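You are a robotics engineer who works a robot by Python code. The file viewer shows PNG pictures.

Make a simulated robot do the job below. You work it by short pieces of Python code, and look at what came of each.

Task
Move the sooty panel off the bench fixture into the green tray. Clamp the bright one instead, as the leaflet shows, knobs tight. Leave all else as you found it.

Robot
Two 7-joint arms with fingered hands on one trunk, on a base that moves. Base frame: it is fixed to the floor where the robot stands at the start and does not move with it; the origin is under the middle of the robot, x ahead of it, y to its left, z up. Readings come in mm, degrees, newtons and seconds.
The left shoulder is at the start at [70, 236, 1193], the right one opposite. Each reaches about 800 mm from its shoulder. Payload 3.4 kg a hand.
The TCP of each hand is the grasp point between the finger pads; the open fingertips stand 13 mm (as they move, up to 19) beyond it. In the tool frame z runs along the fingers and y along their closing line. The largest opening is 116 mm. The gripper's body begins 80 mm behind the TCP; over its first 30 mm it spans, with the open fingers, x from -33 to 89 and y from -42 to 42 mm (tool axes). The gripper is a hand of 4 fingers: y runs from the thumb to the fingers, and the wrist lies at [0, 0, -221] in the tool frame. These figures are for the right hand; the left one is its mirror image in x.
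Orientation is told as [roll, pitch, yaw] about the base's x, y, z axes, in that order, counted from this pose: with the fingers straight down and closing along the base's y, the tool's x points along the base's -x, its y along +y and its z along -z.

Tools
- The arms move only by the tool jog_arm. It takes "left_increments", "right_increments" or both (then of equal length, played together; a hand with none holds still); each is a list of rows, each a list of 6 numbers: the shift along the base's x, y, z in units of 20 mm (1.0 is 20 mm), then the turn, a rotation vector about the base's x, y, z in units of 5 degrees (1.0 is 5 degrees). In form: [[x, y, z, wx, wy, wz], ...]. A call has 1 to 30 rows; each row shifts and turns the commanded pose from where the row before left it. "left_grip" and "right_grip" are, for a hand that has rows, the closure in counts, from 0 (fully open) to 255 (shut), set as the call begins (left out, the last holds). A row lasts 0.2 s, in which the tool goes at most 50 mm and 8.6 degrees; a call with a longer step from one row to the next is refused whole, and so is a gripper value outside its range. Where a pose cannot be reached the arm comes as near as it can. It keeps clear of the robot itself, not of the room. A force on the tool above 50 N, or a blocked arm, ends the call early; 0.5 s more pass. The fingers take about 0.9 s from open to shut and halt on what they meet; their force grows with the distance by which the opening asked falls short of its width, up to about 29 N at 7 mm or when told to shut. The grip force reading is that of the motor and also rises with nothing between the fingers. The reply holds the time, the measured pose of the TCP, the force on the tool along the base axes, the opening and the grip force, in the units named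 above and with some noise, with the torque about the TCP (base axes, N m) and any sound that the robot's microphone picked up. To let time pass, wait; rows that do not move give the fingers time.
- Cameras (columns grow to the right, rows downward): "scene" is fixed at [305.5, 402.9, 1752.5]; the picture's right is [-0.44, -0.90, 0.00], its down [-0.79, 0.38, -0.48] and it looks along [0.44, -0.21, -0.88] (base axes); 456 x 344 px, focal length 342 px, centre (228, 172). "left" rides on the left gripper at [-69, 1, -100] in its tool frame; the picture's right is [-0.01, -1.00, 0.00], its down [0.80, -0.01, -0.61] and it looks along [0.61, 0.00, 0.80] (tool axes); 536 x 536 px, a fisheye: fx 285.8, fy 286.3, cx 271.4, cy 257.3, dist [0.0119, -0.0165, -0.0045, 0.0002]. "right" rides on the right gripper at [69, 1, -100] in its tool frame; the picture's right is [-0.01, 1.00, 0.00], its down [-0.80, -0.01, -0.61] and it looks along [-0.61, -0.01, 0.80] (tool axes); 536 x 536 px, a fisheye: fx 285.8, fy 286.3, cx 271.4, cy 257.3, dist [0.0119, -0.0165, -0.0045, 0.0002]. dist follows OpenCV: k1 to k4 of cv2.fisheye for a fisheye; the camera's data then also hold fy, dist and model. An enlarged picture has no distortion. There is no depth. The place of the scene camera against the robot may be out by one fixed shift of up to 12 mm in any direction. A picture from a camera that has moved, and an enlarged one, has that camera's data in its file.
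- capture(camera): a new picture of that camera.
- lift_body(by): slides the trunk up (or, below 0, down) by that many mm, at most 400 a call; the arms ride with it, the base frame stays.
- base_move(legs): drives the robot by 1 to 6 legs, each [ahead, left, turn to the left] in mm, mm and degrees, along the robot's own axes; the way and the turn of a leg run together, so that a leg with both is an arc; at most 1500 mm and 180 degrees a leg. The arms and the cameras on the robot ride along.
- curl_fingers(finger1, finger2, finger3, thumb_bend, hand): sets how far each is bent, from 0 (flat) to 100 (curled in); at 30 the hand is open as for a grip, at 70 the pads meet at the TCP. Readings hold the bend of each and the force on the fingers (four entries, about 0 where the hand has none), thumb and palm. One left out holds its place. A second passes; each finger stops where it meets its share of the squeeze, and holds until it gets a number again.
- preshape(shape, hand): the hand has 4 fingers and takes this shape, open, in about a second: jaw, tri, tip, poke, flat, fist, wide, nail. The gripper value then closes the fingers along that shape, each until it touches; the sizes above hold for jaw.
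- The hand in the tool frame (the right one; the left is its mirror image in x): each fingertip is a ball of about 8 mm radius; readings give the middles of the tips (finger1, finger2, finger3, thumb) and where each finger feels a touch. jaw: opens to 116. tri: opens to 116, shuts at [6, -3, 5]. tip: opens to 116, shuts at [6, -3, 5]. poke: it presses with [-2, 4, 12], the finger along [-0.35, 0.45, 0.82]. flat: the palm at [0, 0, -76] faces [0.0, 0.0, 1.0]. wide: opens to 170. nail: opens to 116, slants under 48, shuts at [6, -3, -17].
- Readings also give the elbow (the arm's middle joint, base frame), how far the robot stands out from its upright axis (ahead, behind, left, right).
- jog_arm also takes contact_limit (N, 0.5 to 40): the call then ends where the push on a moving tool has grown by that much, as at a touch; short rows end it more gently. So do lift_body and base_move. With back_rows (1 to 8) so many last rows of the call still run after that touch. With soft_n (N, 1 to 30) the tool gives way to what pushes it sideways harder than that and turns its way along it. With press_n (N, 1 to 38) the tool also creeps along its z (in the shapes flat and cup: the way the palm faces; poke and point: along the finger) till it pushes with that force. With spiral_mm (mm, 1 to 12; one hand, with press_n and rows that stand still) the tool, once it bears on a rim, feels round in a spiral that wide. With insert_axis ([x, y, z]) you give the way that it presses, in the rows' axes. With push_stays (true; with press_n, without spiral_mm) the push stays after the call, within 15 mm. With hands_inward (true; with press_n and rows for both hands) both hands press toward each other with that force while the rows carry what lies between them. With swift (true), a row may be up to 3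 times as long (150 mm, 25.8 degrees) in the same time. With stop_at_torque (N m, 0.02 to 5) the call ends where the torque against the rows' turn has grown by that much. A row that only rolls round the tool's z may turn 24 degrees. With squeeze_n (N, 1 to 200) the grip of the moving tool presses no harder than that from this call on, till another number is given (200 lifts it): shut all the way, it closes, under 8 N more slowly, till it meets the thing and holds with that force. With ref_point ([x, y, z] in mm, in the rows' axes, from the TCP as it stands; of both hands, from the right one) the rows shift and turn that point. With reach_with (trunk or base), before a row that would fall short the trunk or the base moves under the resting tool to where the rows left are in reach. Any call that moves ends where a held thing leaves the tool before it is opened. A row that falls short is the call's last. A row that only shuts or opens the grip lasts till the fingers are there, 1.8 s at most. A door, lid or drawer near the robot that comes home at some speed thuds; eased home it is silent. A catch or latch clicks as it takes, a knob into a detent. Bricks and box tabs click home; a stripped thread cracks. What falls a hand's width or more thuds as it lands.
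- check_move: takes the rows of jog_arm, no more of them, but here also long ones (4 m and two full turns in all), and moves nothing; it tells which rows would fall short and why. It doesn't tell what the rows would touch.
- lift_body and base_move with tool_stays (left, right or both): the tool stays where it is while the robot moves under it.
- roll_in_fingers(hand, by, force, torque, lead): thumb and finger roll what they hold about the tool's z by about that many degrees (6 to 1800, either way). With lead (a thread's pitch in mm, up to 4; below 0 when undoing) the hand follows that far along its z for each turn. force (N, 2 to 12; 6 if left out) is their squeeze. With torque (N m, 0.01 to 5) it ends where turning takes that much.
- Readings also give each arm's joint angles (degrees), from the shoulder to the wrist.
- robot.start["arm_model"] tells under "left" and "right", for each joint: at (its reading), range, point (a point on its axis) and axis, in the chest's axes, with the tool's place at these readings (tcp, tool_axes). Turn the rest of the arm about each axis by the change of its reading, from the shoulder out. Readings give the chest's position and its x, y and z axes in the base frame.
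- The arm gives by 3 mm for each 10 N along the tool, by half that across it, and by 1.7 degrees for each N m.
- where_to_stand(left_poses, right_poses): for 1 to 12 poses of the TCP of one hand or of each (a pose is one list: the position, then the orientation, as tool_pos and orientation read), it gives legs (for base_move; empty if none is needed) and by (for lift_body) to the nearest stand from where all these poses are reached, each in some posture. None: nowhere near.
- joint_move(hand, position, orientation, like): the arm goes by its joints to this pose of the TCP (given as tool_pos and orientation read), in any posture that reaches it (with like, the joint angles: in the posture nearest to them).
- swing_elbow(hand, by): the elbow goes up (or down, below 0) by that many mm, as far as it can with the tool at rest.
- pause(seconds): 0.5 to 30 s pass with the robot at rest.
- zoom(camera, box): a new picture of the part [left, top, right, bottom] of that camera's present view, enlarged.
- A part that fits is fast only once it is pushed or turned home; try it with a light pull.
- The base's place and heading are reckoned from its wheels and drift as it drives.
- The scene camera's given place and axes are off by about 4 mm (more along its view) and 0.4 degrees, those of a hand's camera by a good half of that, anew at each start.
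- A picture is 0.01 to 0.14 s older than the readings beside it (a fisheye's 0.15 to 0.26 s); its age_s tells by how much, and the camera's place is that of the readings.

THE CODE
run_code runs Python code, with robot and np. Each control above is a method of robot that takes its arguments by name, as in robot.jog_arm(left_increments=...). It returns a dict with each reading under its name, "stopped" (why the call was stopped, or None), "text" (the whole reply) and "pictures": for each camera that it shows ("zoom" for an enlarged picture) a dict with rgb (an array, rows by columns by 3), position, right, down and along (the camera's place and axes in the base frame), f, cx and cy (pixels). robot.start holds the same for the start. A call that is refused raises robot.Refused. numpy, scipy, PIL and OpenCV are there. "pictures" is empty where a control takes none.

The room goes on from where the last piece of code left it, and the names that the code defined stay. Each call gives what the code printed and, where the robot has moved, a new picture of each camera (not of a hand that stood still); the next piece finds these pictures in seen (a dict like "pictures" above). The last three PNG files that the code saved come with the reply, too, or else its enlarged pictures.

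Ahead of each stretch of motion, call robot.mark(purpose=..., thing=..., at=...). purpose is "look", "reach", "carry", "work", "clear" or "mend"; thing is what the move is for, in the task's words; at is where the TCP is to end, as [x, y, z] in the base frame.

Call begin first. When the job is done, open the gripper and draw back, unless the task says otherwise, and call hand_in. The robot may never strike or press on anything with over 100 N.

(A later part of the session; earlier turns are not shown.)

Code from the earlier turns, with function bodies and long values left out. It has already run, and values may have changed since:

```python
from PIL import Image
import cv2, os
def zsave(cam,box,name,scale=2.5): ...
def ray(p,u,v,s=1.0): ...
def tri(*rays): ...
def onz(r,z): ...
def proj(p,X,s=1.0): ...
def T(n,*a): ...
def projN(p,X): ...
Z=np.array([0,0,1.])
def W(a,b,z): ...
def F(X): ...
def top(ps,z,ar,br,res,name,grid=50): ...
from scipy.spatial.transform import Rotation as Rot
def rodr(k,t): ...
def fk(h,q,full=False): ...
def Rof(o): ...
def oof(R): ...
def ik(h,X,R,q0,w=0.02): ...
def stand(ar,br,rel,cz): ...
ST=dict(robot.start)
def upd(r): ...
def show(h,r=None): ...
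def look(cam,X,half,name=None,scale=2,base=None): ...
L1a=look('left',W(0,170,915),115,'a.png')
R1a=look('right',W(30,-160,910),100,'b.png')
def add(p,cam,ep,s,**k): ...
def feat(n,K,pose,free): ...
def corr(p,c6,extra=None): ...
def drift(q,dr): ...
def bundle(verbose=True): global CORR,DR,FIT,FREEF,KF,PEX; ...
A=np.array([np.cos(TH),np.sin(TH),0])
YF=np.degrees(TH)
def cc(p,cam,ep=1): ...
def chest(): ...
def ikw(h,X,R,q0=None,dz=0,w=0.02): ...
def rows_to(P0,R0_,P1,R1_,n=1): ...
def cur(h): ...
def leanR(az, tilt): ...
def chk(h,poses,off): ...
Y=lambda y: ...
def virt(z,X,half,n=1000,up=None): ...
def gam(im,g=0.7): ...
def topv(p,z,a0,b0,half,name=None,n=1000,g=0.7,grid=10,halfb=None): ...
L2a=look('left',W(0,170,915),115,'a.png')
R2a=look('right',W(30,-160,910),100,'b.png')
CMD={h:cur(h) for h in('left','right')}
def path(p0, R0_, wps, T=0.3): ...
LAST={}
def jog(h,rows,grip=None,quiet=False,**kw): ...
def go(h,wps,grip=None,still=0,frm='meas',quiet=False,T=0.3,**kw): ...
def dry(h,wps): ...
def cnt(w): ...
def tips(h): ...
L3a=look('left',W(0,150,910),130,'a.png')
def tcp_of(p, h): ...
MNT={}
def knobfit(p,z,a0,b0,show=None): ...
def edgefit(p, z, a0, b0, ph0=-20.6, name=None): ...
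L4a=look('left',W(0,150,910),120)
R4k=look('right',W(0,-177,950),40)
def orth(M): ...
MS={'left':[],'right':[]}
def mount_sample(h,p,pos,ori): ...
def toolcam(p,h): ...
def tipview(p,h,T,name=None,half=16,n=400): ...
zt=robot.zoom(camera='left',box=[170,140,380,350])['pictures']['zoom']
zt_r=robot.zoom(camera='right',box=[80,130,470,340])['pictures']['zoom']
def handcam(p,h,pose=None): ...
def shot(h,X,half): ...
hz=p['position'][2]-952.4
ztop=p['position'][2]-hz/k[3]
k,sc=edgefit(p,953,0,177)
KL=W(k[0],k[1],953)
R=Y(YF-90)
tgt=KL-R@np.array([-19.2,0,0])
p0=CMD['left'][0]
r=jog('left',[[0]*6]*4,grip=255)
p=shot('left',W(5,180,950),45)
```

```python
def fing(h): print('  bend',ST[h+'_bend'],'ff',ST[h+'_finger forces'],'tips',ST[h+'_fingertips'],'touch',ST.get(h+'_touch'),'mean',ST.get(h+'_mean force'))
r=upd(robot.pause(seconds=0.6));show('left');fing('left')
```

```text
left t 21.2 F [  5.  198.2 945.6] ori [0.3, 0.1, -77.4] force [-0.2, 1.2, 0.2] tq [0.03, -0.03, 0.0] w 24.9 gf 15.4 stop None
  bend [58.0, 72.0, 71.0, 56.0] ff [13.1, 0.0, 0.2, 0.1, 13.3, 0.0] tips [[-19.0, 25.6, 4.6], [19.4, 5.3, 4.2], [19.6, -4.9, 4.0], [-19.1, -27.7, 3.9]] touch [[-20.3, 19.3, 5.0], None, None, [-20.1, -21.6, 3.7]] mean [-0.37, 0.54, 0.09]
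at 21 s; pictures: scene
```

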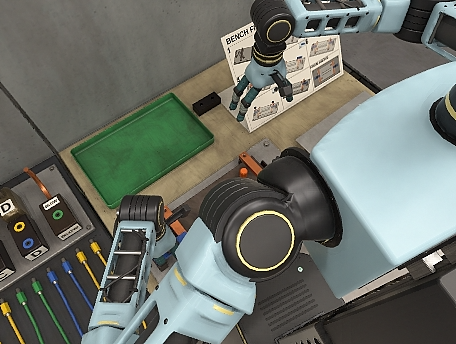

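```python
def turn_rows(h,off,ang,step=8,dz=0):
    # turn about a vertical axis through tool point off; ang>0 anticlockwise from above
    p,R=CMD[h];c=p+R@np.array(off,float);n=max(1,int(np.ceil(abs(ang)/step)));rows=[]
    for i in range(n):
        Rz=rodr(Z,np.radians(ang/n));p1=c+Rz@(p-c)
        rows.append(list(np.r_[(p1-p+Z*dz/n)/20,0,0,ang/n/5]));p=p1
    return rows
def axtq(h,off):
    R=cur(h)[1];f_=np.array(ST.get(h+'_mean force') or ST[h+'_contact_force']);return ST[h+'_ft_torque'][2]+np.cross(-R@np.array(off,float)/1000,ST[h+'_contact_force'])[2]
offL=[-18.5,-0.8,0]
for i in range(6):
    r=jog('left',turn_rows('left',offL,3),quiet=True)
    p=shot('left',W(6,181,949),40)
    print(r['left_orientation'],r['left_contact_force'],r['left_ft_torque'],'axis tq',round(axtq('left',offL),3),r['left_finger forces'],edgefit(p,948,6,181,ph0=None))
fing('left')
```

```text
>> left joints allow a turn about the tool's z of: [230.0, -180.0]
[0.2, 0.0, -74.7] [-2.4, -1.2, -0.7] [0.05, -0.03, -0.05] axis tq -0.002 [22.5, 0.1, 0.0, 0.0, 24.7, 0.0] ([5.929, 183.257, -18.528, 1.028], np.float64(5.11))
   >> left joints allow a turn about the tool's z of: [230.0, -180.0]
[0.1, 0.1, -71.8] [-4.1, -0.5, -1.2] [0.07, -0.04, -0.11] axis tq -0.034 [25.9, 0.1, 0.1, 0.0, 28.9, 0.0] ([5.783, 183.424, -16.189, 1.03], np.float64(4.91))
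   >> left joints allow a turn about the tool's z of: [230.0, -180.0]
[0.2, 0.0, -68.8] [-3.2, -0.9, 0.6] [0.08, -0.06, -0.11] axis tq -0.049 [25.3, 0.0, 0.0, 0.1, 29.7, 0.0] ([5.503, 183.246, -13.178, 1.027], np.float64(4.87))
   >> left joints allow a turn about the tool's z of: [240.0, -170.0]
[0.0, -0.1, -66.1] [-3.9, -1.2, -0.9] [0.1, -0.02, -0.09] axis tq -0.015 [25.7, 0.1, 0.1, 0.1, 29.7, 0.0] ([5.314, 183.141, -10.504, 1.028], np.float64(4.75))
   >> left joints allow a turn about the tool's z of: [240.0, -170.0]
[0.2, 0.1, -62.7] [-3.6, 0.5, 0.3] [0.02, -0.01, -0.1] axis tq -0.043 [26.6, 0.0, 0.1, 0.0, 30.5, 0.0] ([5.268, 183.3, -7.167, 1.03], np.float64(4.76))
   >> left joints allow a turn about the tool's z of: [240.0, -170.0]
[0.1, 0.1, -59.8] [-0.8, -0.6, 0.8] [0.07, 0.02, -0.09] axis tq -0.072 [27.2, 0.1, 0.0, 0.0, 29.0, 0.0] ([5.189, 183.073, -4.325, 1.027], np.float64(4.81))
  bend [59.0, 72.0, 72.0, 56.0] ff [27.2, 0.1, 0.0, 0.0, 29.0, 0.0] tips [[-19.1, 23.3, 3.8], [18.8, 4.4, 4.3], [18.9, -5.0, 2.8], [-18.0, -25.6, 3.7]] touch [[-19.8, 19.9, 3.4], None, None, [-18.9, -22.4, 3.4]] mean [-0.37, 0.54, 0.09]
at 26 s; pictures: scene, left, 121_zoom.png, 124_zoom.png, 127_zoom.png
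```

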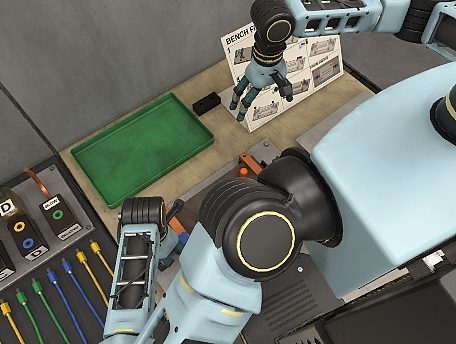

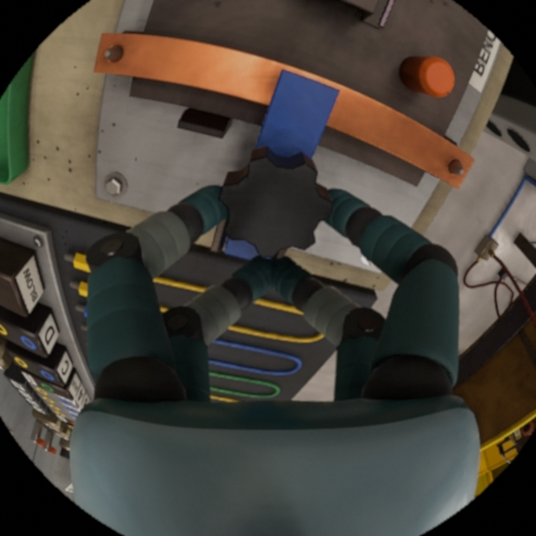

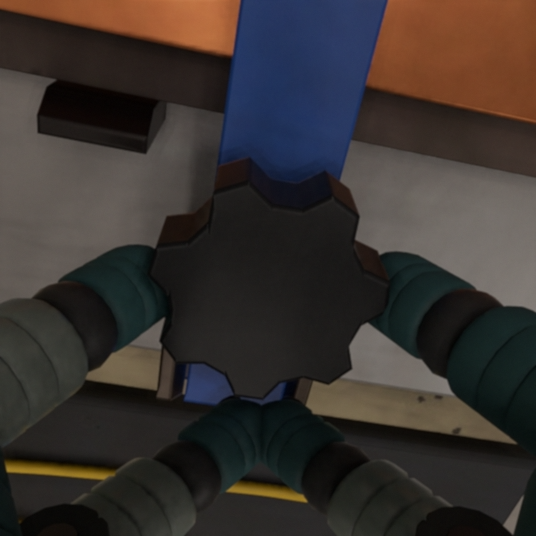

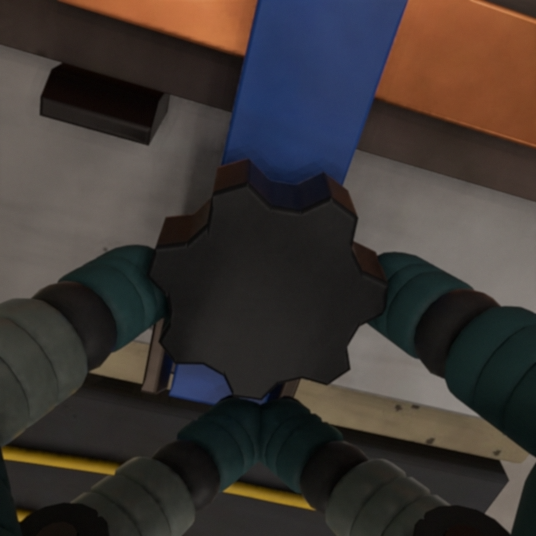

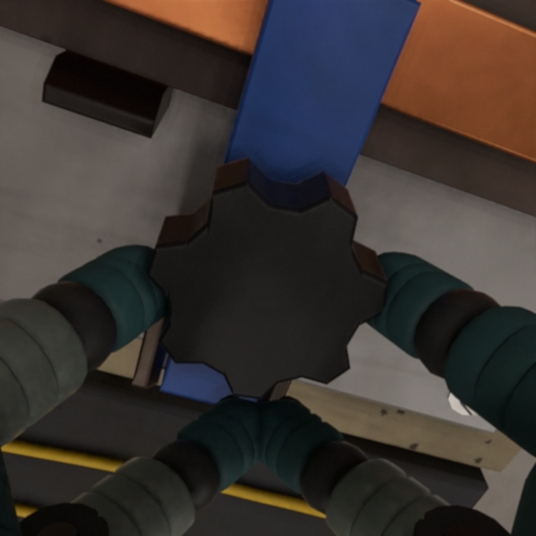

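```python
def extra(r): print('   >>',' | '.join(l for l in r['text'].split('\n') if not l.startswith(('left_','right_','t:','trunk travel','robot x','stands out','chest '))))
r=upd(robot.roll_in_fingers(hand='left',by=-360,lead=-1.25,force=8));show('left');fing('left');extra(r)
print([k for k in r if not k.startswith(('left_','right_'))])
p=look('left',W(4,180,949),45,'b.png',1.6)
print(edgefit(handcam(p,'left',cur('left')),949,4,181,ph0=None))
```

```text
left t 66.0 F [ -6.6 166.2 947.3] ori [-0.8, 0.7, -89.4] force [0.1, 1.6, -0.3] tq [-0.03, 0.02, 0.03] w 10.8 gf 17.7 stop the grip shut on nothing
  bend [71.0, 53.0, 64.0, 72.0] ff [0.0, 14.6, 15.7, 0.0, 0.0, 0.1] tips [[-17.8, 6.0, 4.1], [18.3, 33.2, 4.6], [19.3, -18.2, 3.9], [-18.1, -3.9, 3.3]] touch [None, [17.3, 28.0, 3.9], [18.4, -12.9, 5.2], None] mean [-0.83, 1.34, -1.29]
   >> fingers rolled: -151.0 | strokes: 3 | stopped: the grip shut on nothing
['stopped', 'text', 't', 'trunk travel left (down, up)', 'robot x, y, heading', 'stands out', 'chest position', 'chest axes', 'fingers rolled', 'strokes', 'pictures']
([4.542, 181.513, -5.709, 1.021], np.float64(4.62))
at 68 s; pictures: scene, left, b.png
```

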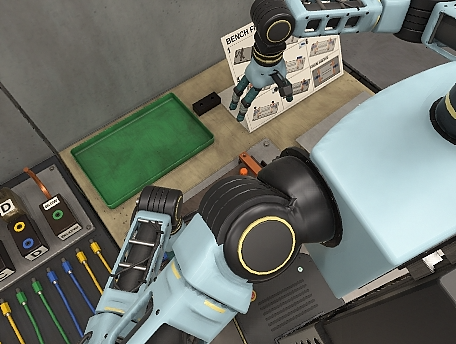

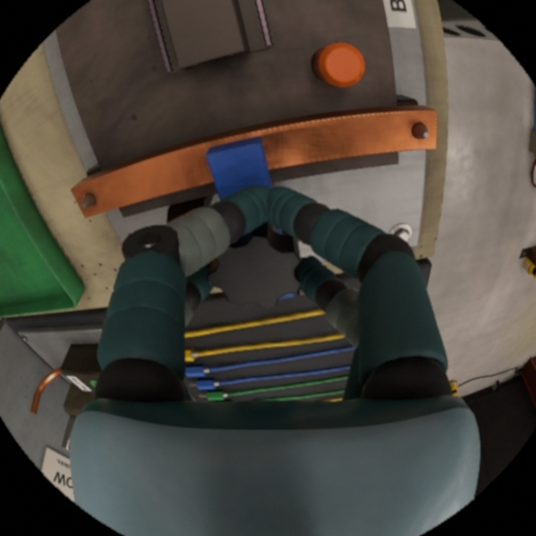

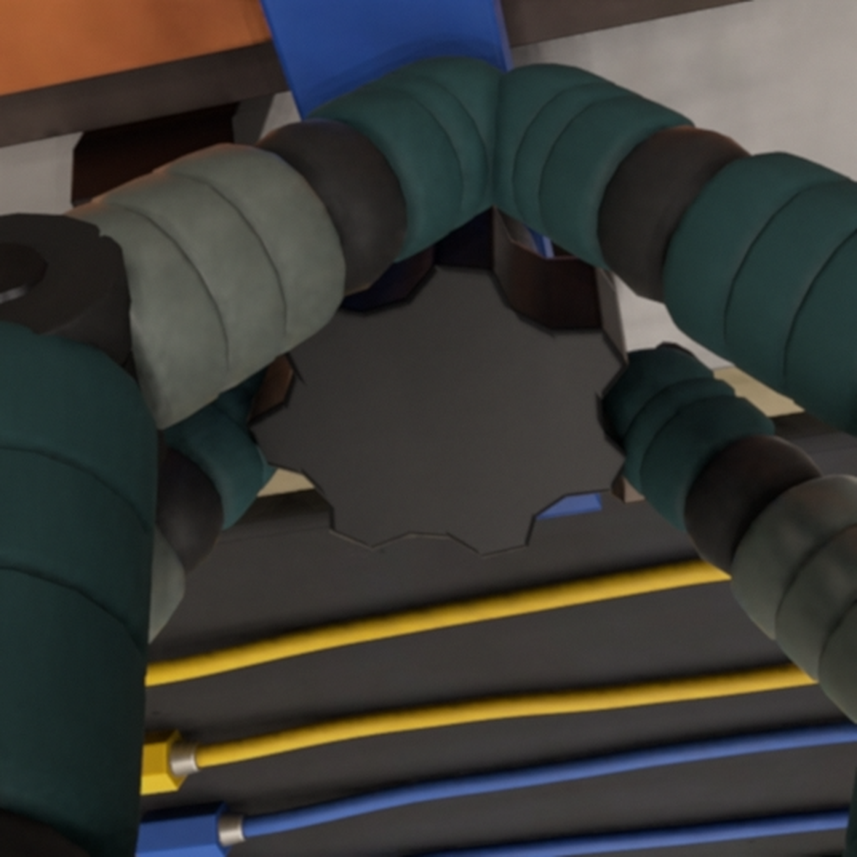

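```python
CMD['left']=cur('left')
KL=W(4.5,181.3,949)
robot.mark(purpose='mend',thing='left knob',at=[KL[0],KL[1],947])
r=upd(robot.preshape(shape='jaw',hand='left'));show('left')
tgt=np.array([KL[0],KL[1],947.5])
go('left',[(tgt,Y(-115),40)],grip=cnt(62),frm='cmd',quiet=True)
jog('left',turn_rows('left',[0,0,0],-144,24)+[[0]*6])
print(ST['left_joint angles'],F(CMD['left'][0]))
p=shot('left',KL,40);k,sc=edgefit(p,949,4.5,181.3,ph0=None,name='a.png');print(k,sc)
```

```text
left t 69.4 F [ -6.6 164.2 946.5] ori [-0.8, 0.9, -89.6] force [-0.6, 0.5, 0.3] tq [-0.03, 0.04, 0.0] w 115.9 gf 0.0 stop None
   >> left joints allow a turn about the tool's z of: [280.0, -220.0]
left t 73.5 F [  4.7 179.5 947. ] ori [0.7, 0.4, 100.4] force [0.5, -0.4, -1.2] tq [-0.04, 0.01, 0.02] w 61.7 gf 0.1 stop None
   >> left joints allow a turn about the tool's z of: [130.0, -360.0]
[-51.4, 89.2, 0.9, 131.0, 51.8, -54.7, -116.8] [  4.5 181.3 947.5]
[2.349, 174.116, -5.871, 1.028] 4.8
at 74 s; pictures: scene, left, a.png
```

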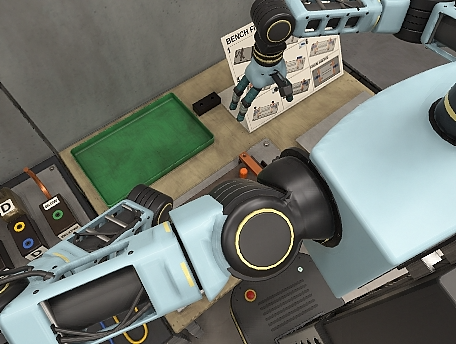

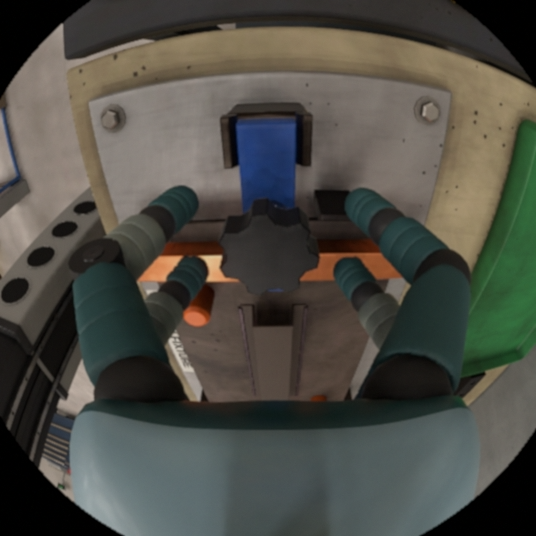

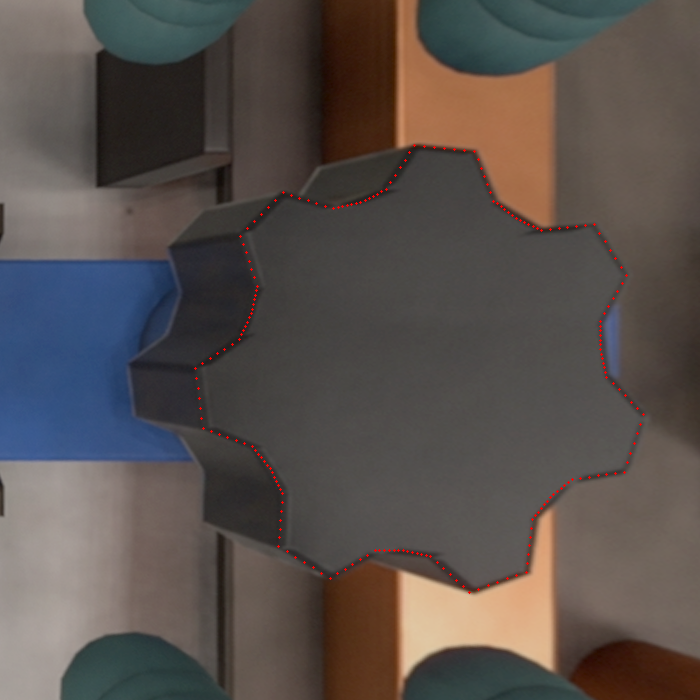

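```python
MNT['left'][0]=np.array([-71.,1,-100])
robot.mark(purpose='work',thing='left knob',at=list(W(2.3,178.2,947)))
go('left',[(W(2.3,178.0,947),CMD['left'][1],15)],frm='cmd',quiet=True,grip=cnt(46))
r=jog('left',[[0]*6]*4,grip=255,squeeze_n=14);fing('left')
def knob_in_tool(h,ztop,name='a.png',c=None):
    c=CMD[h][0] if c is None else c;fa=F(c)
    p=shot(h,[c[0],c[1],ztop],40);k,sc=edgefit(p,ztop,fa[0],fa[1],ph0=None,name=name)
    X=W(k[0],k[1],ztop);X=p['position']+(X-p['position'])/k[3]
    t=cur(h)[1].T@(X-CMD[h][0]);print('  knob F',F(X),'tool',t,'phase',k[2],'score',sc);return X,t,k[2]
knob_in_tool('left',951);
```

```text
>> left joints allow a turn about the tool's z of: [130.0, -280.0]
left t 77.2 F [  4.3 175.4 947.2] ori [0.7, 0.4, 100.4] force [0.8, 0.3, -0.6] tq [-0.02, 0.0, 0.01] w 23.6 gf 9.9 stop None
   >> left joints allow a turn about the tool's z of: [130.0, -280.0]
  bend [63.0, 64.0, 63.0, 61.0] ff [8.2, 7.0, 8.0, 0.0, 7.7, 0.0] tips [[-18.9, 19.1, 5.6], [19.1, 17.6, 3.8], [19.0, -18.3, 4.3], [-18.7, -19.5, 4.3]] touch [[-15.7, 14.4, 4.9], [14.2, 14.2, 4.2], [14.3, -14.6, 3.9], [-13.5, -15.6, 3.8]] mean [0.47, 0.06, -0.1]
  knob F [  2.2 178.5 951.6] tool [-0.5  0.2 -4.6] phase -5.856 score 3.8
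at 77 s; pictures: scene, left, a.png
```

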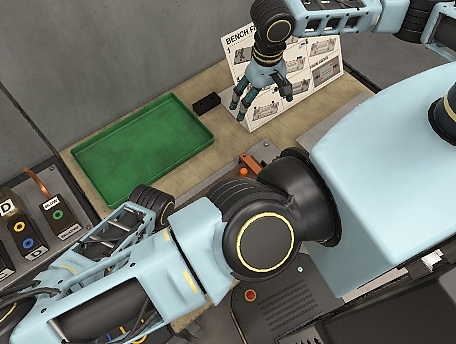

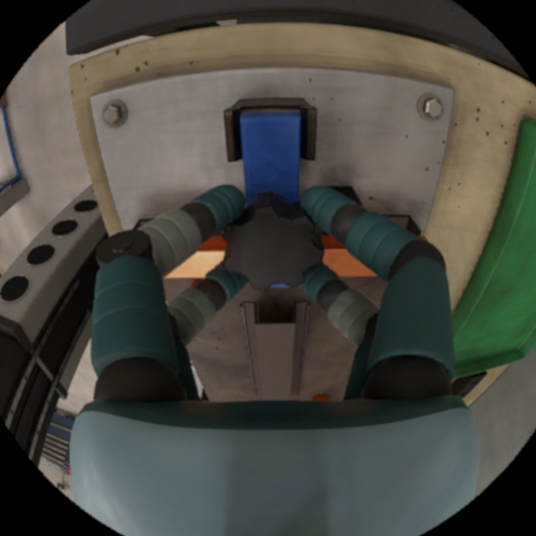

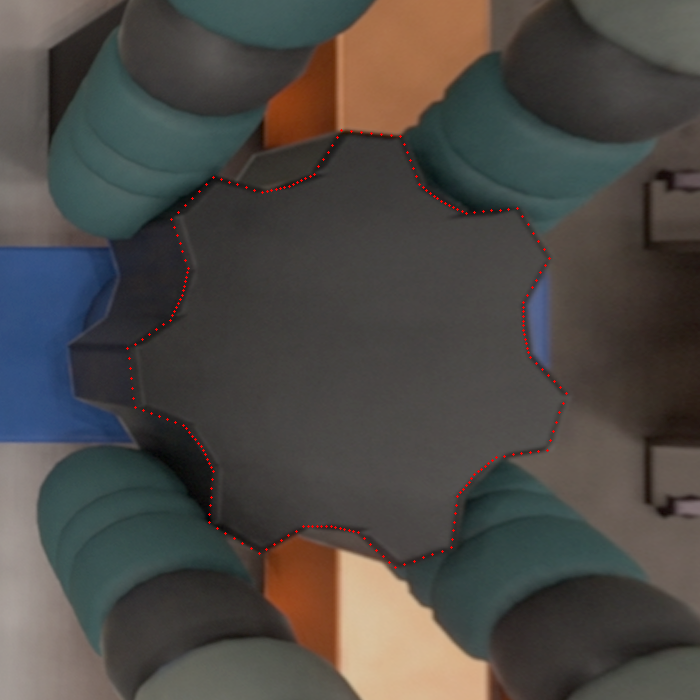

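```python
def spin(h,ang,dz=0,still=0,**kw):
    try: return jog(h,turn_rows(h,[0,0,0],ang,23.9,dz)+[[0]*6]*still,**kw)
    except robot.Refused as ex:
        print('refused',ex);raise
r=spin('left',143,0.8,2);fing('left');print(ST['left_joint angles']);knob_in_tool('left',951.5)
if np.linalg.norm(ST['left_mean force'])<15:
    r=spin('left',130,1.8,3);fing('left');print(ST['left_joint angles']);knob_in_tool('left',952)
```

```text
left t 79.0 F [  4.2 178.1 946.3] ori [0.5, 0.2, -116.2] force [4.0, 2.9, 0.3] tq [0.0, -0.01, -0.07] w 23.3 gf 14.3 stop None
   >> left joints allow a turn about the tool's z of: [270.0, -130.0]
  bend [63.0, 64.0, 64.0, 62.0] ff [15.3, 13.8, 15.4, 0.0, 10.4, 0.0] tips [[-19.5, 17.6, 4.2], [18.9, 16.9, 4.3], [19.1, -16.1, 3.6], [-19.8, -17.5, 4.6]] touch [[-15.6, 14.0, 4.2], [14.6, 14.4, 3.5], [14.4, -14.2, 3.6], [-14.7, -13.5, 4.5]] mean [4.27, 4.22, 0.26]
[-41.6, 35.5, 10.0, 132.0, 32.6, -88.1, -9.8]
  knob F [  2.5 177.8 952. ] tool [ 0.   0.3 -4.2] phase -17.916 score 3.59
left t 81.4 F [  3.2 177.  947.6] ori [0.2, 0.2, 13.9] force [6.3, 2.1, -2.5] tq [0.04, -0.03, -0.02] w 22.6 gf 14.1 stop None
   >> left joints allow a turn about the tool's z of: [360.0, 0.0]
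  bend [63.0, 64.0, 64.0, 62.0] ff [16.9, 14.4, 14.1, 0.0, 16.2, 0.1] tips [[-19.5, 17.6, 4.2], [18.9, 16.9, 4.3], [19.1, -16.1, 3.6], [-19.8, -17.5, 4.6]] touch [[-15.1, 15.4, 4.5], [15.1, 14.0, 4.2], [15.3, -13.5, 4.1], [-14.7, -14.4, 4.4]] mean [4.92, 2.63, -2.81]
[-27.5, -10.4, 23.7, 132.0, 2.1, -102.8, 78.4]
  knob F [  2.5 178.3 953.8] tool [-0.2  0.3 -4.2] phase 8.932 score 3.71
at 81 s; pictures: scene, left, a.png
```

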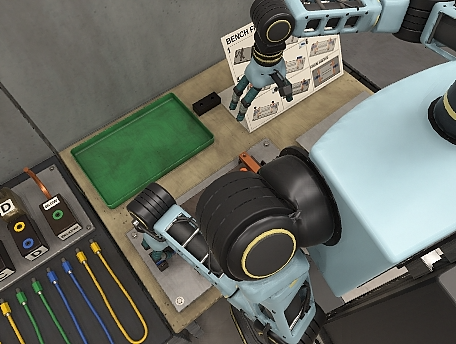

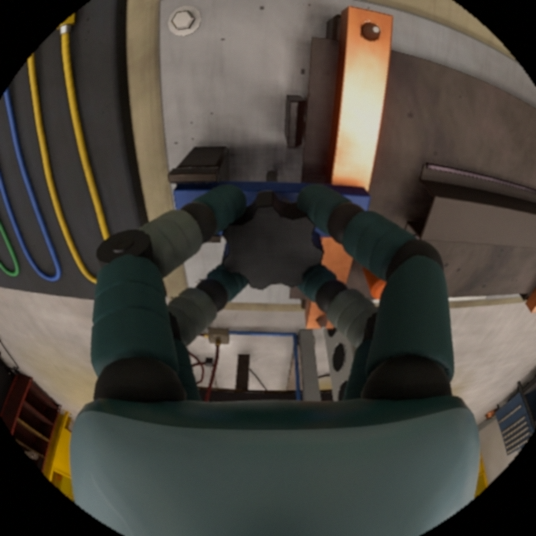

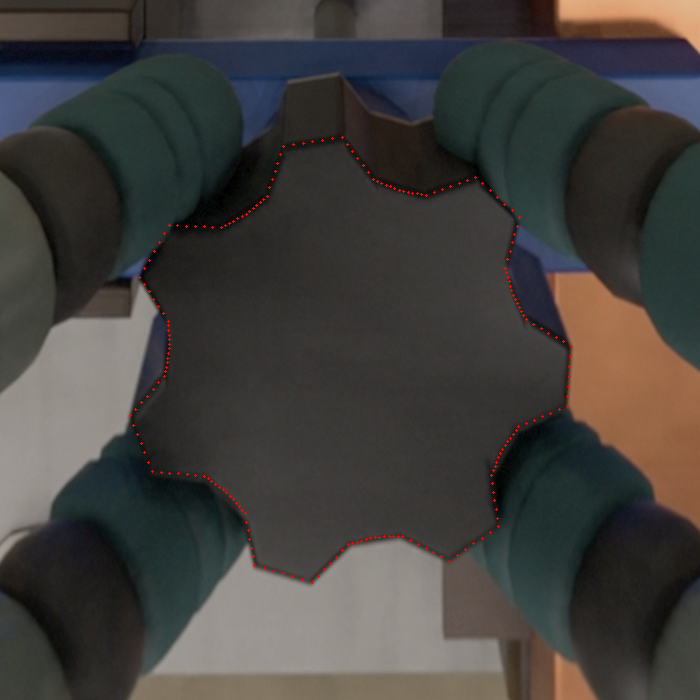

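```python
Z6=[[0]*6]
def mf(h): return np.array(ST[h+'_mean force'])
def stroke_out(h,ang=273,down=1.2,up=2.3,shift=(0,0,0)):
    rows=Z6+turn_rows(h,[0,0,0],-ang,23.9,-down)
    sh=np.array(shift,float)
    for w in rows[1:]: w[:3]=list(np.array(w[:3])+sh/20/(len(rows)-1))
    r=jog(h,rows,grip=cnt(44),quiet=True)
    if r['stopped']: show(h);return False
    r=jog(h,Z6*2+turn_rows(h,[0,0,0],ang,23.9,up)+Z6*3,grip=255,squeeze_n=12,quiet=True)
    print(h,'t',r['t'],'F',F(r[h+'_tool_pos']),'cmd',F(CMD[h][0]),'mean',mf(h),'tq',r[h+'_ft_torque'],'ff',r[h+'_finger forces'],'q',r[h+'_joint angles'],r['stopped'])
    return not r['stopped']
turnsL=441
ok=stroke_out('left',shift=(0.6,0.3,0));turnsL+=273
X,t,ph=knob_in_tool('left',954)
if ok and mf('left')[2]<-2:
    ok=stroke_out('left');turnsL+=273;X,t,ph=knob_in_tool('left',955)
```

```text
>> left joints allow a turn about the tool's z of: [130.0, -270.0]
   >> left joints allow a turn about the tool's z of: [360.0, 0.0]
left t 89.8 F [  2.7 177.3 948.1] cmd [  3.  178.2 950.7] mean [-1.5  0.6 -5.3] tq [0.0, 0.03, -0.04] ff [13.1, 12.4, 13.8, 0.0, 10.7, 0.0] q [-27.0, -10.4, 23.7, 132.1, 1.9, -103.4, 78.3] None
  knob F [  3.  178.5 953.8] tool [-0.   0.4 -3.1] phase 22.384 score 4.2
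   >> left joints allow a turn about the tool's z of: [130.0, -260.0]
   >> left joints allow a turn about the tool's z of: [360.0, 0.0]
left t 98.9 F [  3.5 178.1 950.1] cmd [  3.  178.2 951.8] mean [ 0.3  2.  -0.2] tq [-0.01, -0.02, -0.07] ff [13.5, 11.6, 12.3, 0.1, 9.3, 0.1] q [-27.2, -9.2, 23.2, 132.0, 2.6, -104.0, 79.2] None
  knob F [  2.9 178.3 955.4] tool [ 0.1  0.2 -3.6] phase -15.883 score 4.17
at 99 s; pictures: scene, a.png
```

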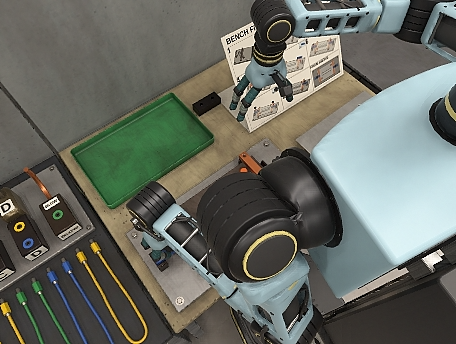

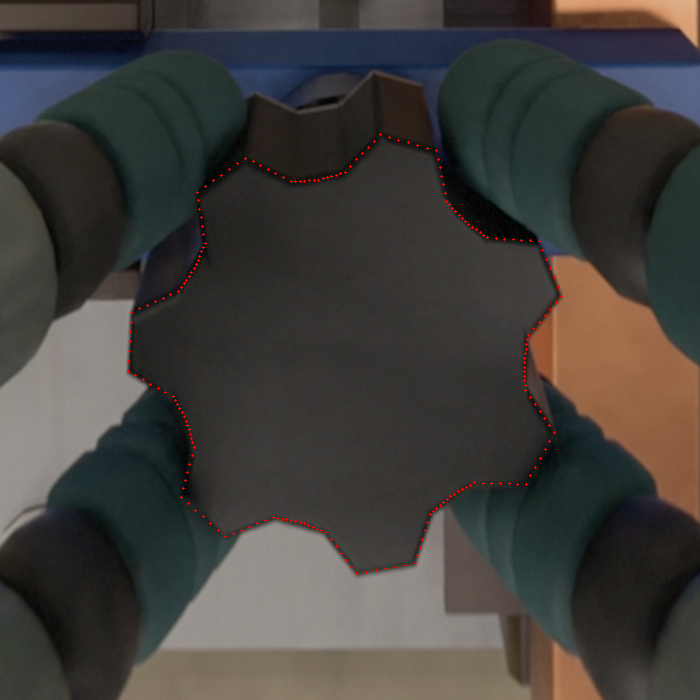

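```python
REC={'knobL_off':(CMD['left'][0].copy(),cur('left')[0].copy(),CMD['left'][1].copy())}
robot.mark(purpose='carry',thing='left knob',at=list(W(170,225,876)))
r=jog('left',[[0,0,0.2,0,0,0]]*2+[[0,0,0.25,0,0,0]]*3,contact_limit=4);fing('left')
p=shot('left',W(2,178,930),45);Image.fromarray(gam(p['rgb'])).resize((900,900)).save('a.png')
pr_=look('right',W(0,177,935),50,'b.png',1.5)
```

```text
left t 99.9 F [  3.5 178.2 950.1] ori [0.2, 0.5, 13.4] force [-2.3, 1.0, 0.2] tq [0.03, 0.03, -0.01] w 24.4 gf 12.1 stop stopped in row 2 (left hand): the force on the tool changed by as much as was asked; the commanded pose now lies on the row's line, as far along as the tool got
   >> left joints allow a turn about the tool's z of: [360.0, 0.0] | stopped in row 2 (left hand): the force on the tool changed by as much as was asked; the commanded pose now lies on the row's line, as far along as the tool got
  bend [63.0, 64.0, 63.0, 61.0] ff [13.0, 12.7, 13.3, 0.0, 9.5, 0.0] tips [[-19.1, 17.4, 3.6], [19.2, 16.9, 3.9], [18.4, -17.4, 4.1], [-19.6, -18.4, 3.2]] touch [[-15.4, 14.2, 4.0], [15.3, 13.9, 4.4], [15.2, -14.1, 3.6], [-15.1, -15.3, 2.8]] mean [0.35, 2.04, -0.2]
at 100 s; pictures: scene, a.png, b.png
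```

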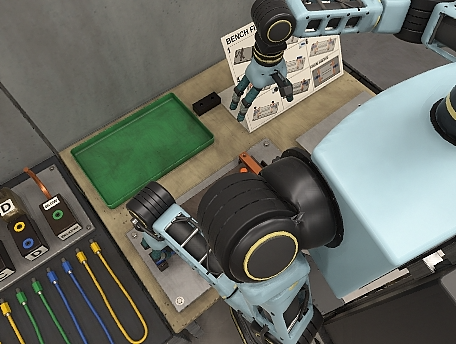

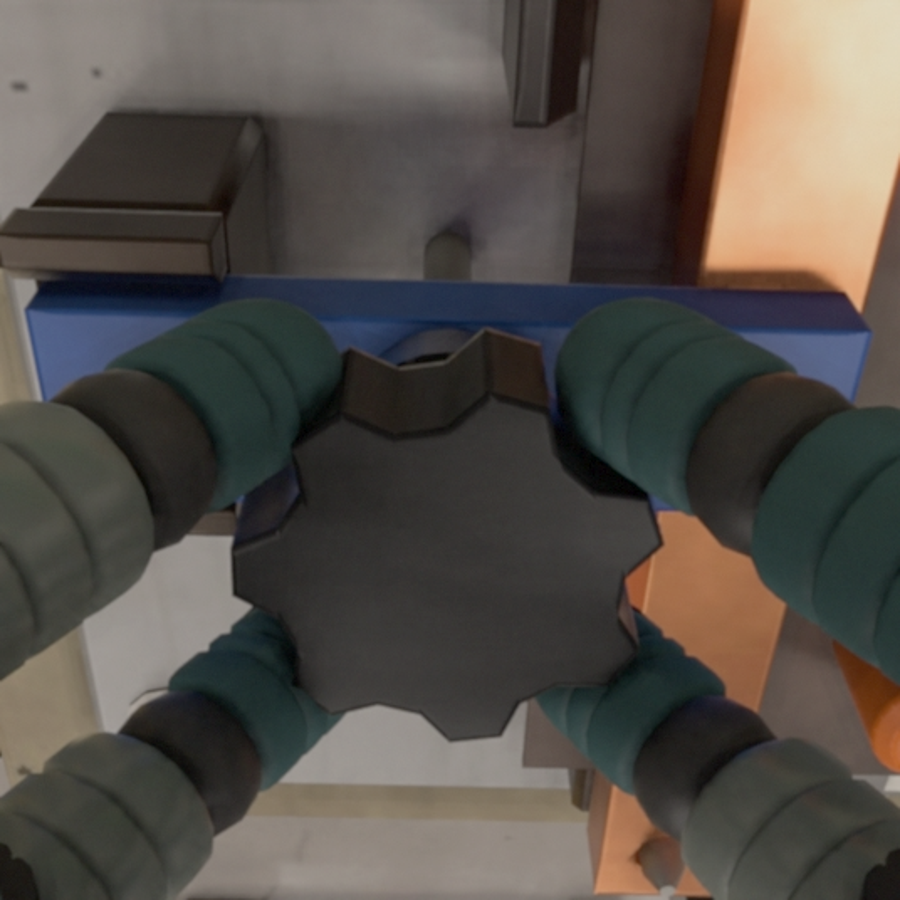

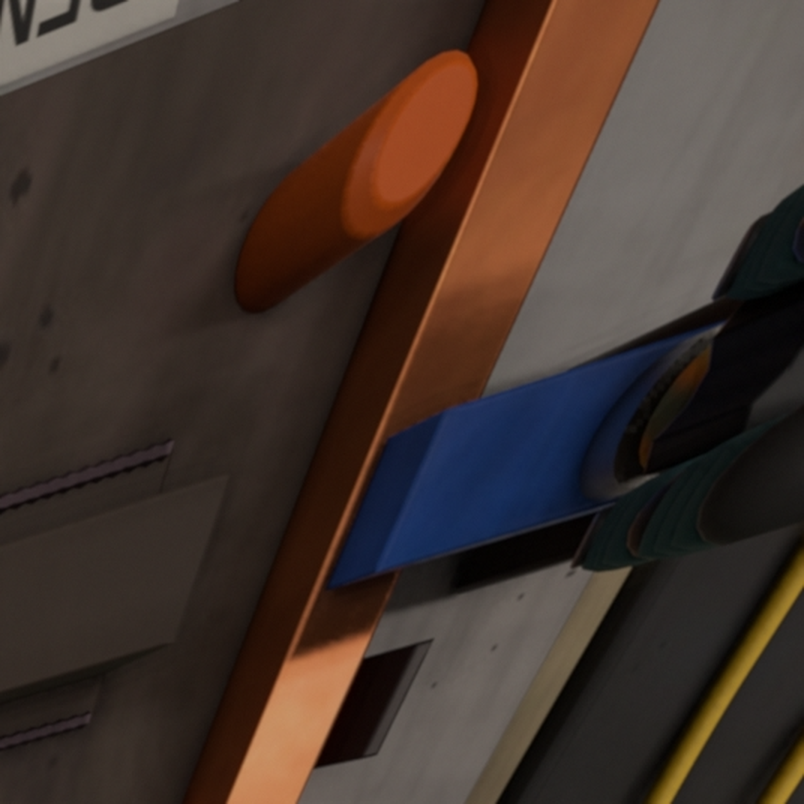

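```python
def pulltest(h,mm=8,lim=4):
    keep=CMD[h];z0=ST[h+'_tool_pos'][2]
    r=jog(h,[[0,0,mm/40,0,0,0]]*2,contact_limit=lim,quiet=True)
    if r['stopped']:
        CMD[h]=(np.array([keep[0][0],keep[0][1],keep[0][2]]),keep[1])
    print('  pull: z',z0,'->',r[h+'_tool_pos'][2],'force',r[h+'_contact_force'],'held' if r['stopped'] else 'FREE')
    return not r['stopped']
_jog=jog
def jog(h,rows,grip=None,quiet=False,**kw):
    a={h+'_increments':[list(map(float,r)) for r in rows]}
    if grip is not None: a[h+'_grip']=int(round(grip))
    r=upd(robot.jog_arm(**a,**kw));LAST['r']=r
    p,R=CMD[h];p0=p.copy()
    for w in rows:
        p=p+np.array(w[:3])*20;R=Rot.from_rotvec(np.radians(np.array(w[3:])*5)).as_matrix()@R
    CMD[h]=(p,R)
    if r['stopped'] or any(k in kw for k in('press_n','soft_n','ref_point')):
        m=cur(h)
        vertical=all(abs(w[0])+abs(w[1])+abs(w[3])+abs(w[4])+abs(w[5])<1e-9 for w in rows) and not any(k in kw for k in('soft_n','spiral_mm'))
        CMD[h]=(np.array([p0[0],p0[1],m[0][2]]),R) if vertical else m
    ex=[l for l in r['text'].split('\n') if not l.startswith(('left','right','t:','trunk travel','robot x','stands out','chest '))]
    if not quiet: show(h)
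    if ex: print('   >>',' | '.join(x[:150] for x in ex))
    return r
CMD['left']=(np.array([*REC['knobL_off'][0][:2],950.6]),REC['knobL_off'][2])
robot.mark(purpose='work',thing='left knob',at=list(CMD['left'][0]))
free=False
for i in range(3):
    ok=stroke_out('left',down=0.0,up=1.0);turnsL+=273
    if not ok: break
    X,t,ph=knob_in_tool('left',956)
    free=pulltest('left')
    if free: break
print(turnsL,free)
```

```text
left t 108.7 F [  3.1 177.  950.6] cmd [  3.  178.2 951.6] mean [ 1.2  3.8 -3. ] tq [0.07, -0.02, -0.05] ff [14.4, 12.3, 11.4, 0.0, 11.7, 0.1] q [-27.0, -10.0, 23.2, 132.4, 1.7, -104.0, 79.1] None
  knob F [  2.5 178.8 954.5] tool [ 0.4  0.7 -2.8] phase -2.641 score 3.67
   >> stopped in row 2 (left hand): the force on the tool changed by as much as was asked; the commanded pose now lies on the row's line, as far along as th
  pull: z 950.6 -> 950.6 force [-0.5, 2.9, -2.3] held
left t 118.4 F [  2.5 177.1 951.8] cmd [  3.  178.2 952.6] mean [-0.1  4.1  0.3] tq [0.07, -0.01, -0.04] ff [15.5, 12.2, 11.7, 0.0, 10.0, 0.1] q [-26.9, -10.5, 23.9, 132.6, 1.9, -104.1, 78.3] None
  knob F [  3.2 178.1 955.7] tool [-0.3 -0.1 -3.1] phase 11.441 score 3.68
   >> stopped in row 2 (left hand): the force on the tool changed by as much as was asked; the commanded pose now lies on the row's line, as far along as th
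  pull: z 951.8 -> 952.1 force [0.5, 4.7, -0.7] held
left t 128.6 F [  3.9 177.1 953.5] cmd [  3.  178.2 953.6] mean [0.4 0.6 0.1] tq [0.0, -0.04, 0.0] ff [13.8, 13.4, 13.8, 0.1, 14.6, 0.1] q [-27.3, -9.3, 23.0, 132.8, 2.4, -104.3, 79.5] None
  knob F [  2.9 179.7 956.4] tool [ 0.   1.5 -2.8] phase 25.326 score 4.27
  pull: z 953.5 -> 962.9 force [0.6, -0.3, -0.9] FREE
1806 True
at 130 s; pictures: scene, left, a.png
```

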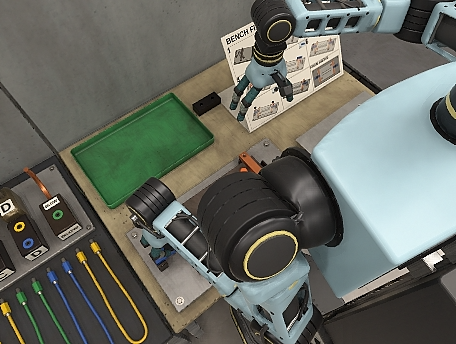

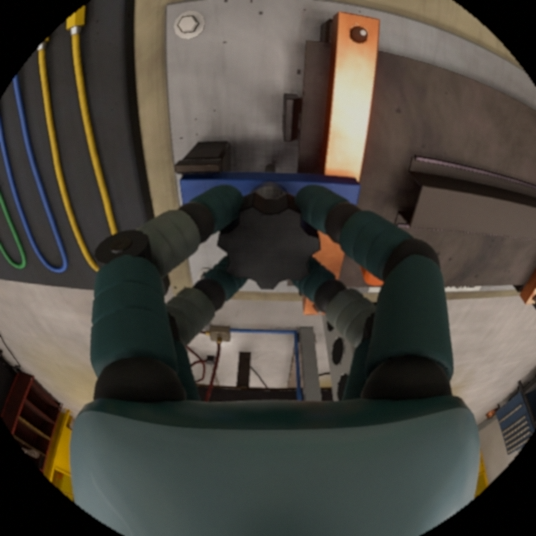

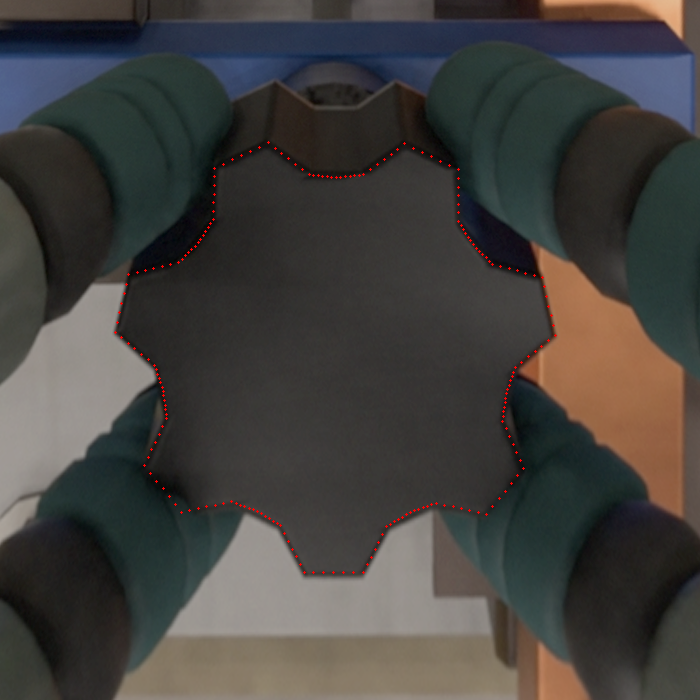

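```python
REC['knobL_free_z']=953.6;REC['studL']=W(3,178.8,0)
robot.mark(purpose='carry',thing='left knob',at=list(W(170,226,876)))
R=Y(YF);p=CMD['left'][0]
wp=[(p+[0,0,22],R,60),(W(120,215,975),R,140),(W(170,226,930),R,120),(W(170,226,888),R,70)]
dry('left',wp)
go('left',wp,frm='cmd',still=2);fing('left')
def lower(h,mm,lim=3,step=2.5,**kw):
    n=int(np.ceil(mm/step));return jog(h,[[0,0,-mm/n/20,0,0,0]]*n,contact_limit=lim,**kw)
X,t,ph=knob_in_tool('left',891)
```

```text
every row is in reach
left t 133.5 F [170.2 224.2 888.9] ori [0.4, 0.5, 12.0] force [-0.3, 0.4, -1.4] tq [-0.03, 0.0, 0.02] w 20.8 gf 12.0 stop None
  bend [62.0, 63.0, 64.0, 63.0] ff [15.4, 14.0, 14.9, 0.0, 14.6, 0.1] tips [[-19.2, 19.4, 4.2], [18.9, 18.4, 5.2], [18.7, -15.9, 4.4], [-18.9, -16.6, 3.9]] touch [[-15.9, 15.7, 4.8], [14.7, 15.6, 4.3], [15.4, -12.2, 4.6], [-15.0, -13.6, 4.2]] mean [-0.06, 0.09, -0.41]
  knob F [170.1 227.6 891. ] tool [-0.   1.7 -3. ] phase 22.53 score 4.0
at 133 s; pictures: scene, left, a.png
```

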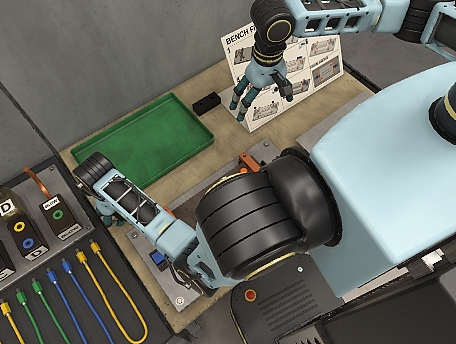

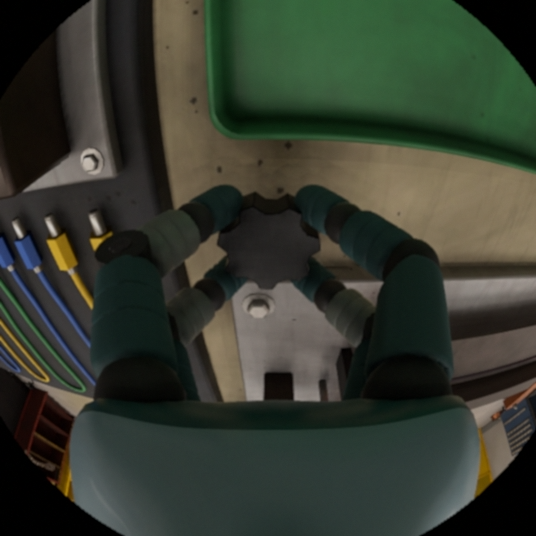

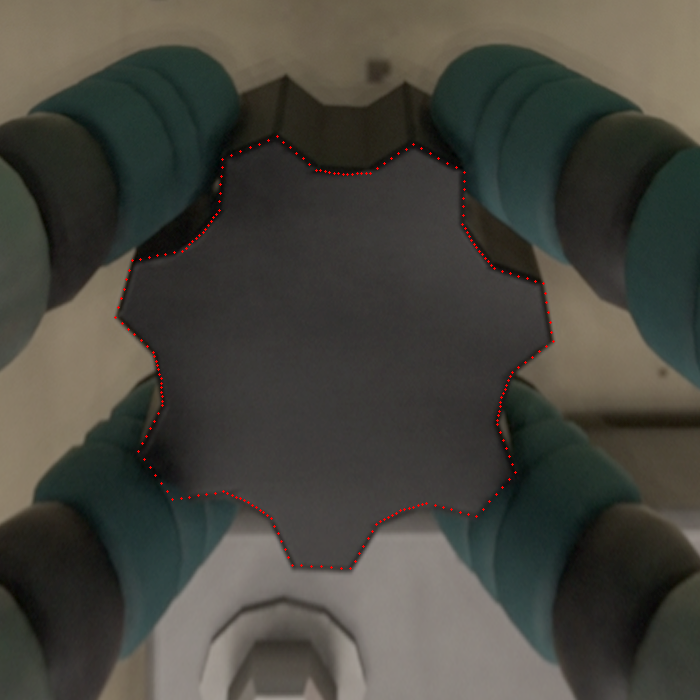

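```python
r=lower('left',22,3)
REC['knobL_park']=(CMD['left'][0].copy(),CMD['left'][1].copy())
if r['stopped']:
    robot.mark(purpose='clear',thing='left knob',at=list(CMD['left'][0]+[0,0,60]))
    jog('left',Z6,grip=cnt(46))
    X,t,ph=knob_in_tool('left',CMD['left'][0][2]+3)
    robot.mark(purpose='reach',thing='left washer',at=list(W(22,178,930)))
    p=CMD['left'][0]
    go('left',[(p+[0,0,45],R,80),(W(110,205,965),R,140),(W(22,178,975),R,120)],frm='cmd',still=1)
    p=shot('left',W(2,178,925),45);pw=p;Image.fromarray(gam(p['rgb'])).resize((900,900)).save('b.png')
    pr_=look('right',W(0,177,930),35,'c.png',1.5)
```

```text
left t 135.9 F [170.5 224.9 871.3] ori [0.4, 0.5, 12.0] force [-1.3, -0.6, -0.3] tq [0.0, 0.04, 0.02] w 20.5 gf 11.9 stop stopped in row 9 (left hand): the force on the tool changed by as much as was asked; the commanded pose now lies on the row's line, as far along as the tool got
   >> stopped in row 9 (left hand): the force on the tool changed by as much as was asked; the commanded pose now lies on the row's line, as far along as th
left t 137.3 F [170.3 225.1 871.2] ori [0.4, 0.5, 12.0] force [-0.3, -0.1, 0.0] tq [0.03, 0.03, 0.0] w 46.8 gf 0.2 stop None
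  knob F [169.9 227.2 874.2] tool [ 0.1  1.2 -2.9] phase 18.79 score 4.94
left t 140.5 F [ 23.  175.9 974.1] ori [0.4, 0.5, 12.0] force [0.2, -0.2, -0.9] tq [-0.02, 0.01, 0.0] w 46.4 gf 0.1 stop None
at 140 s; pictures: scene, left, a.png, b.png, c.png
```

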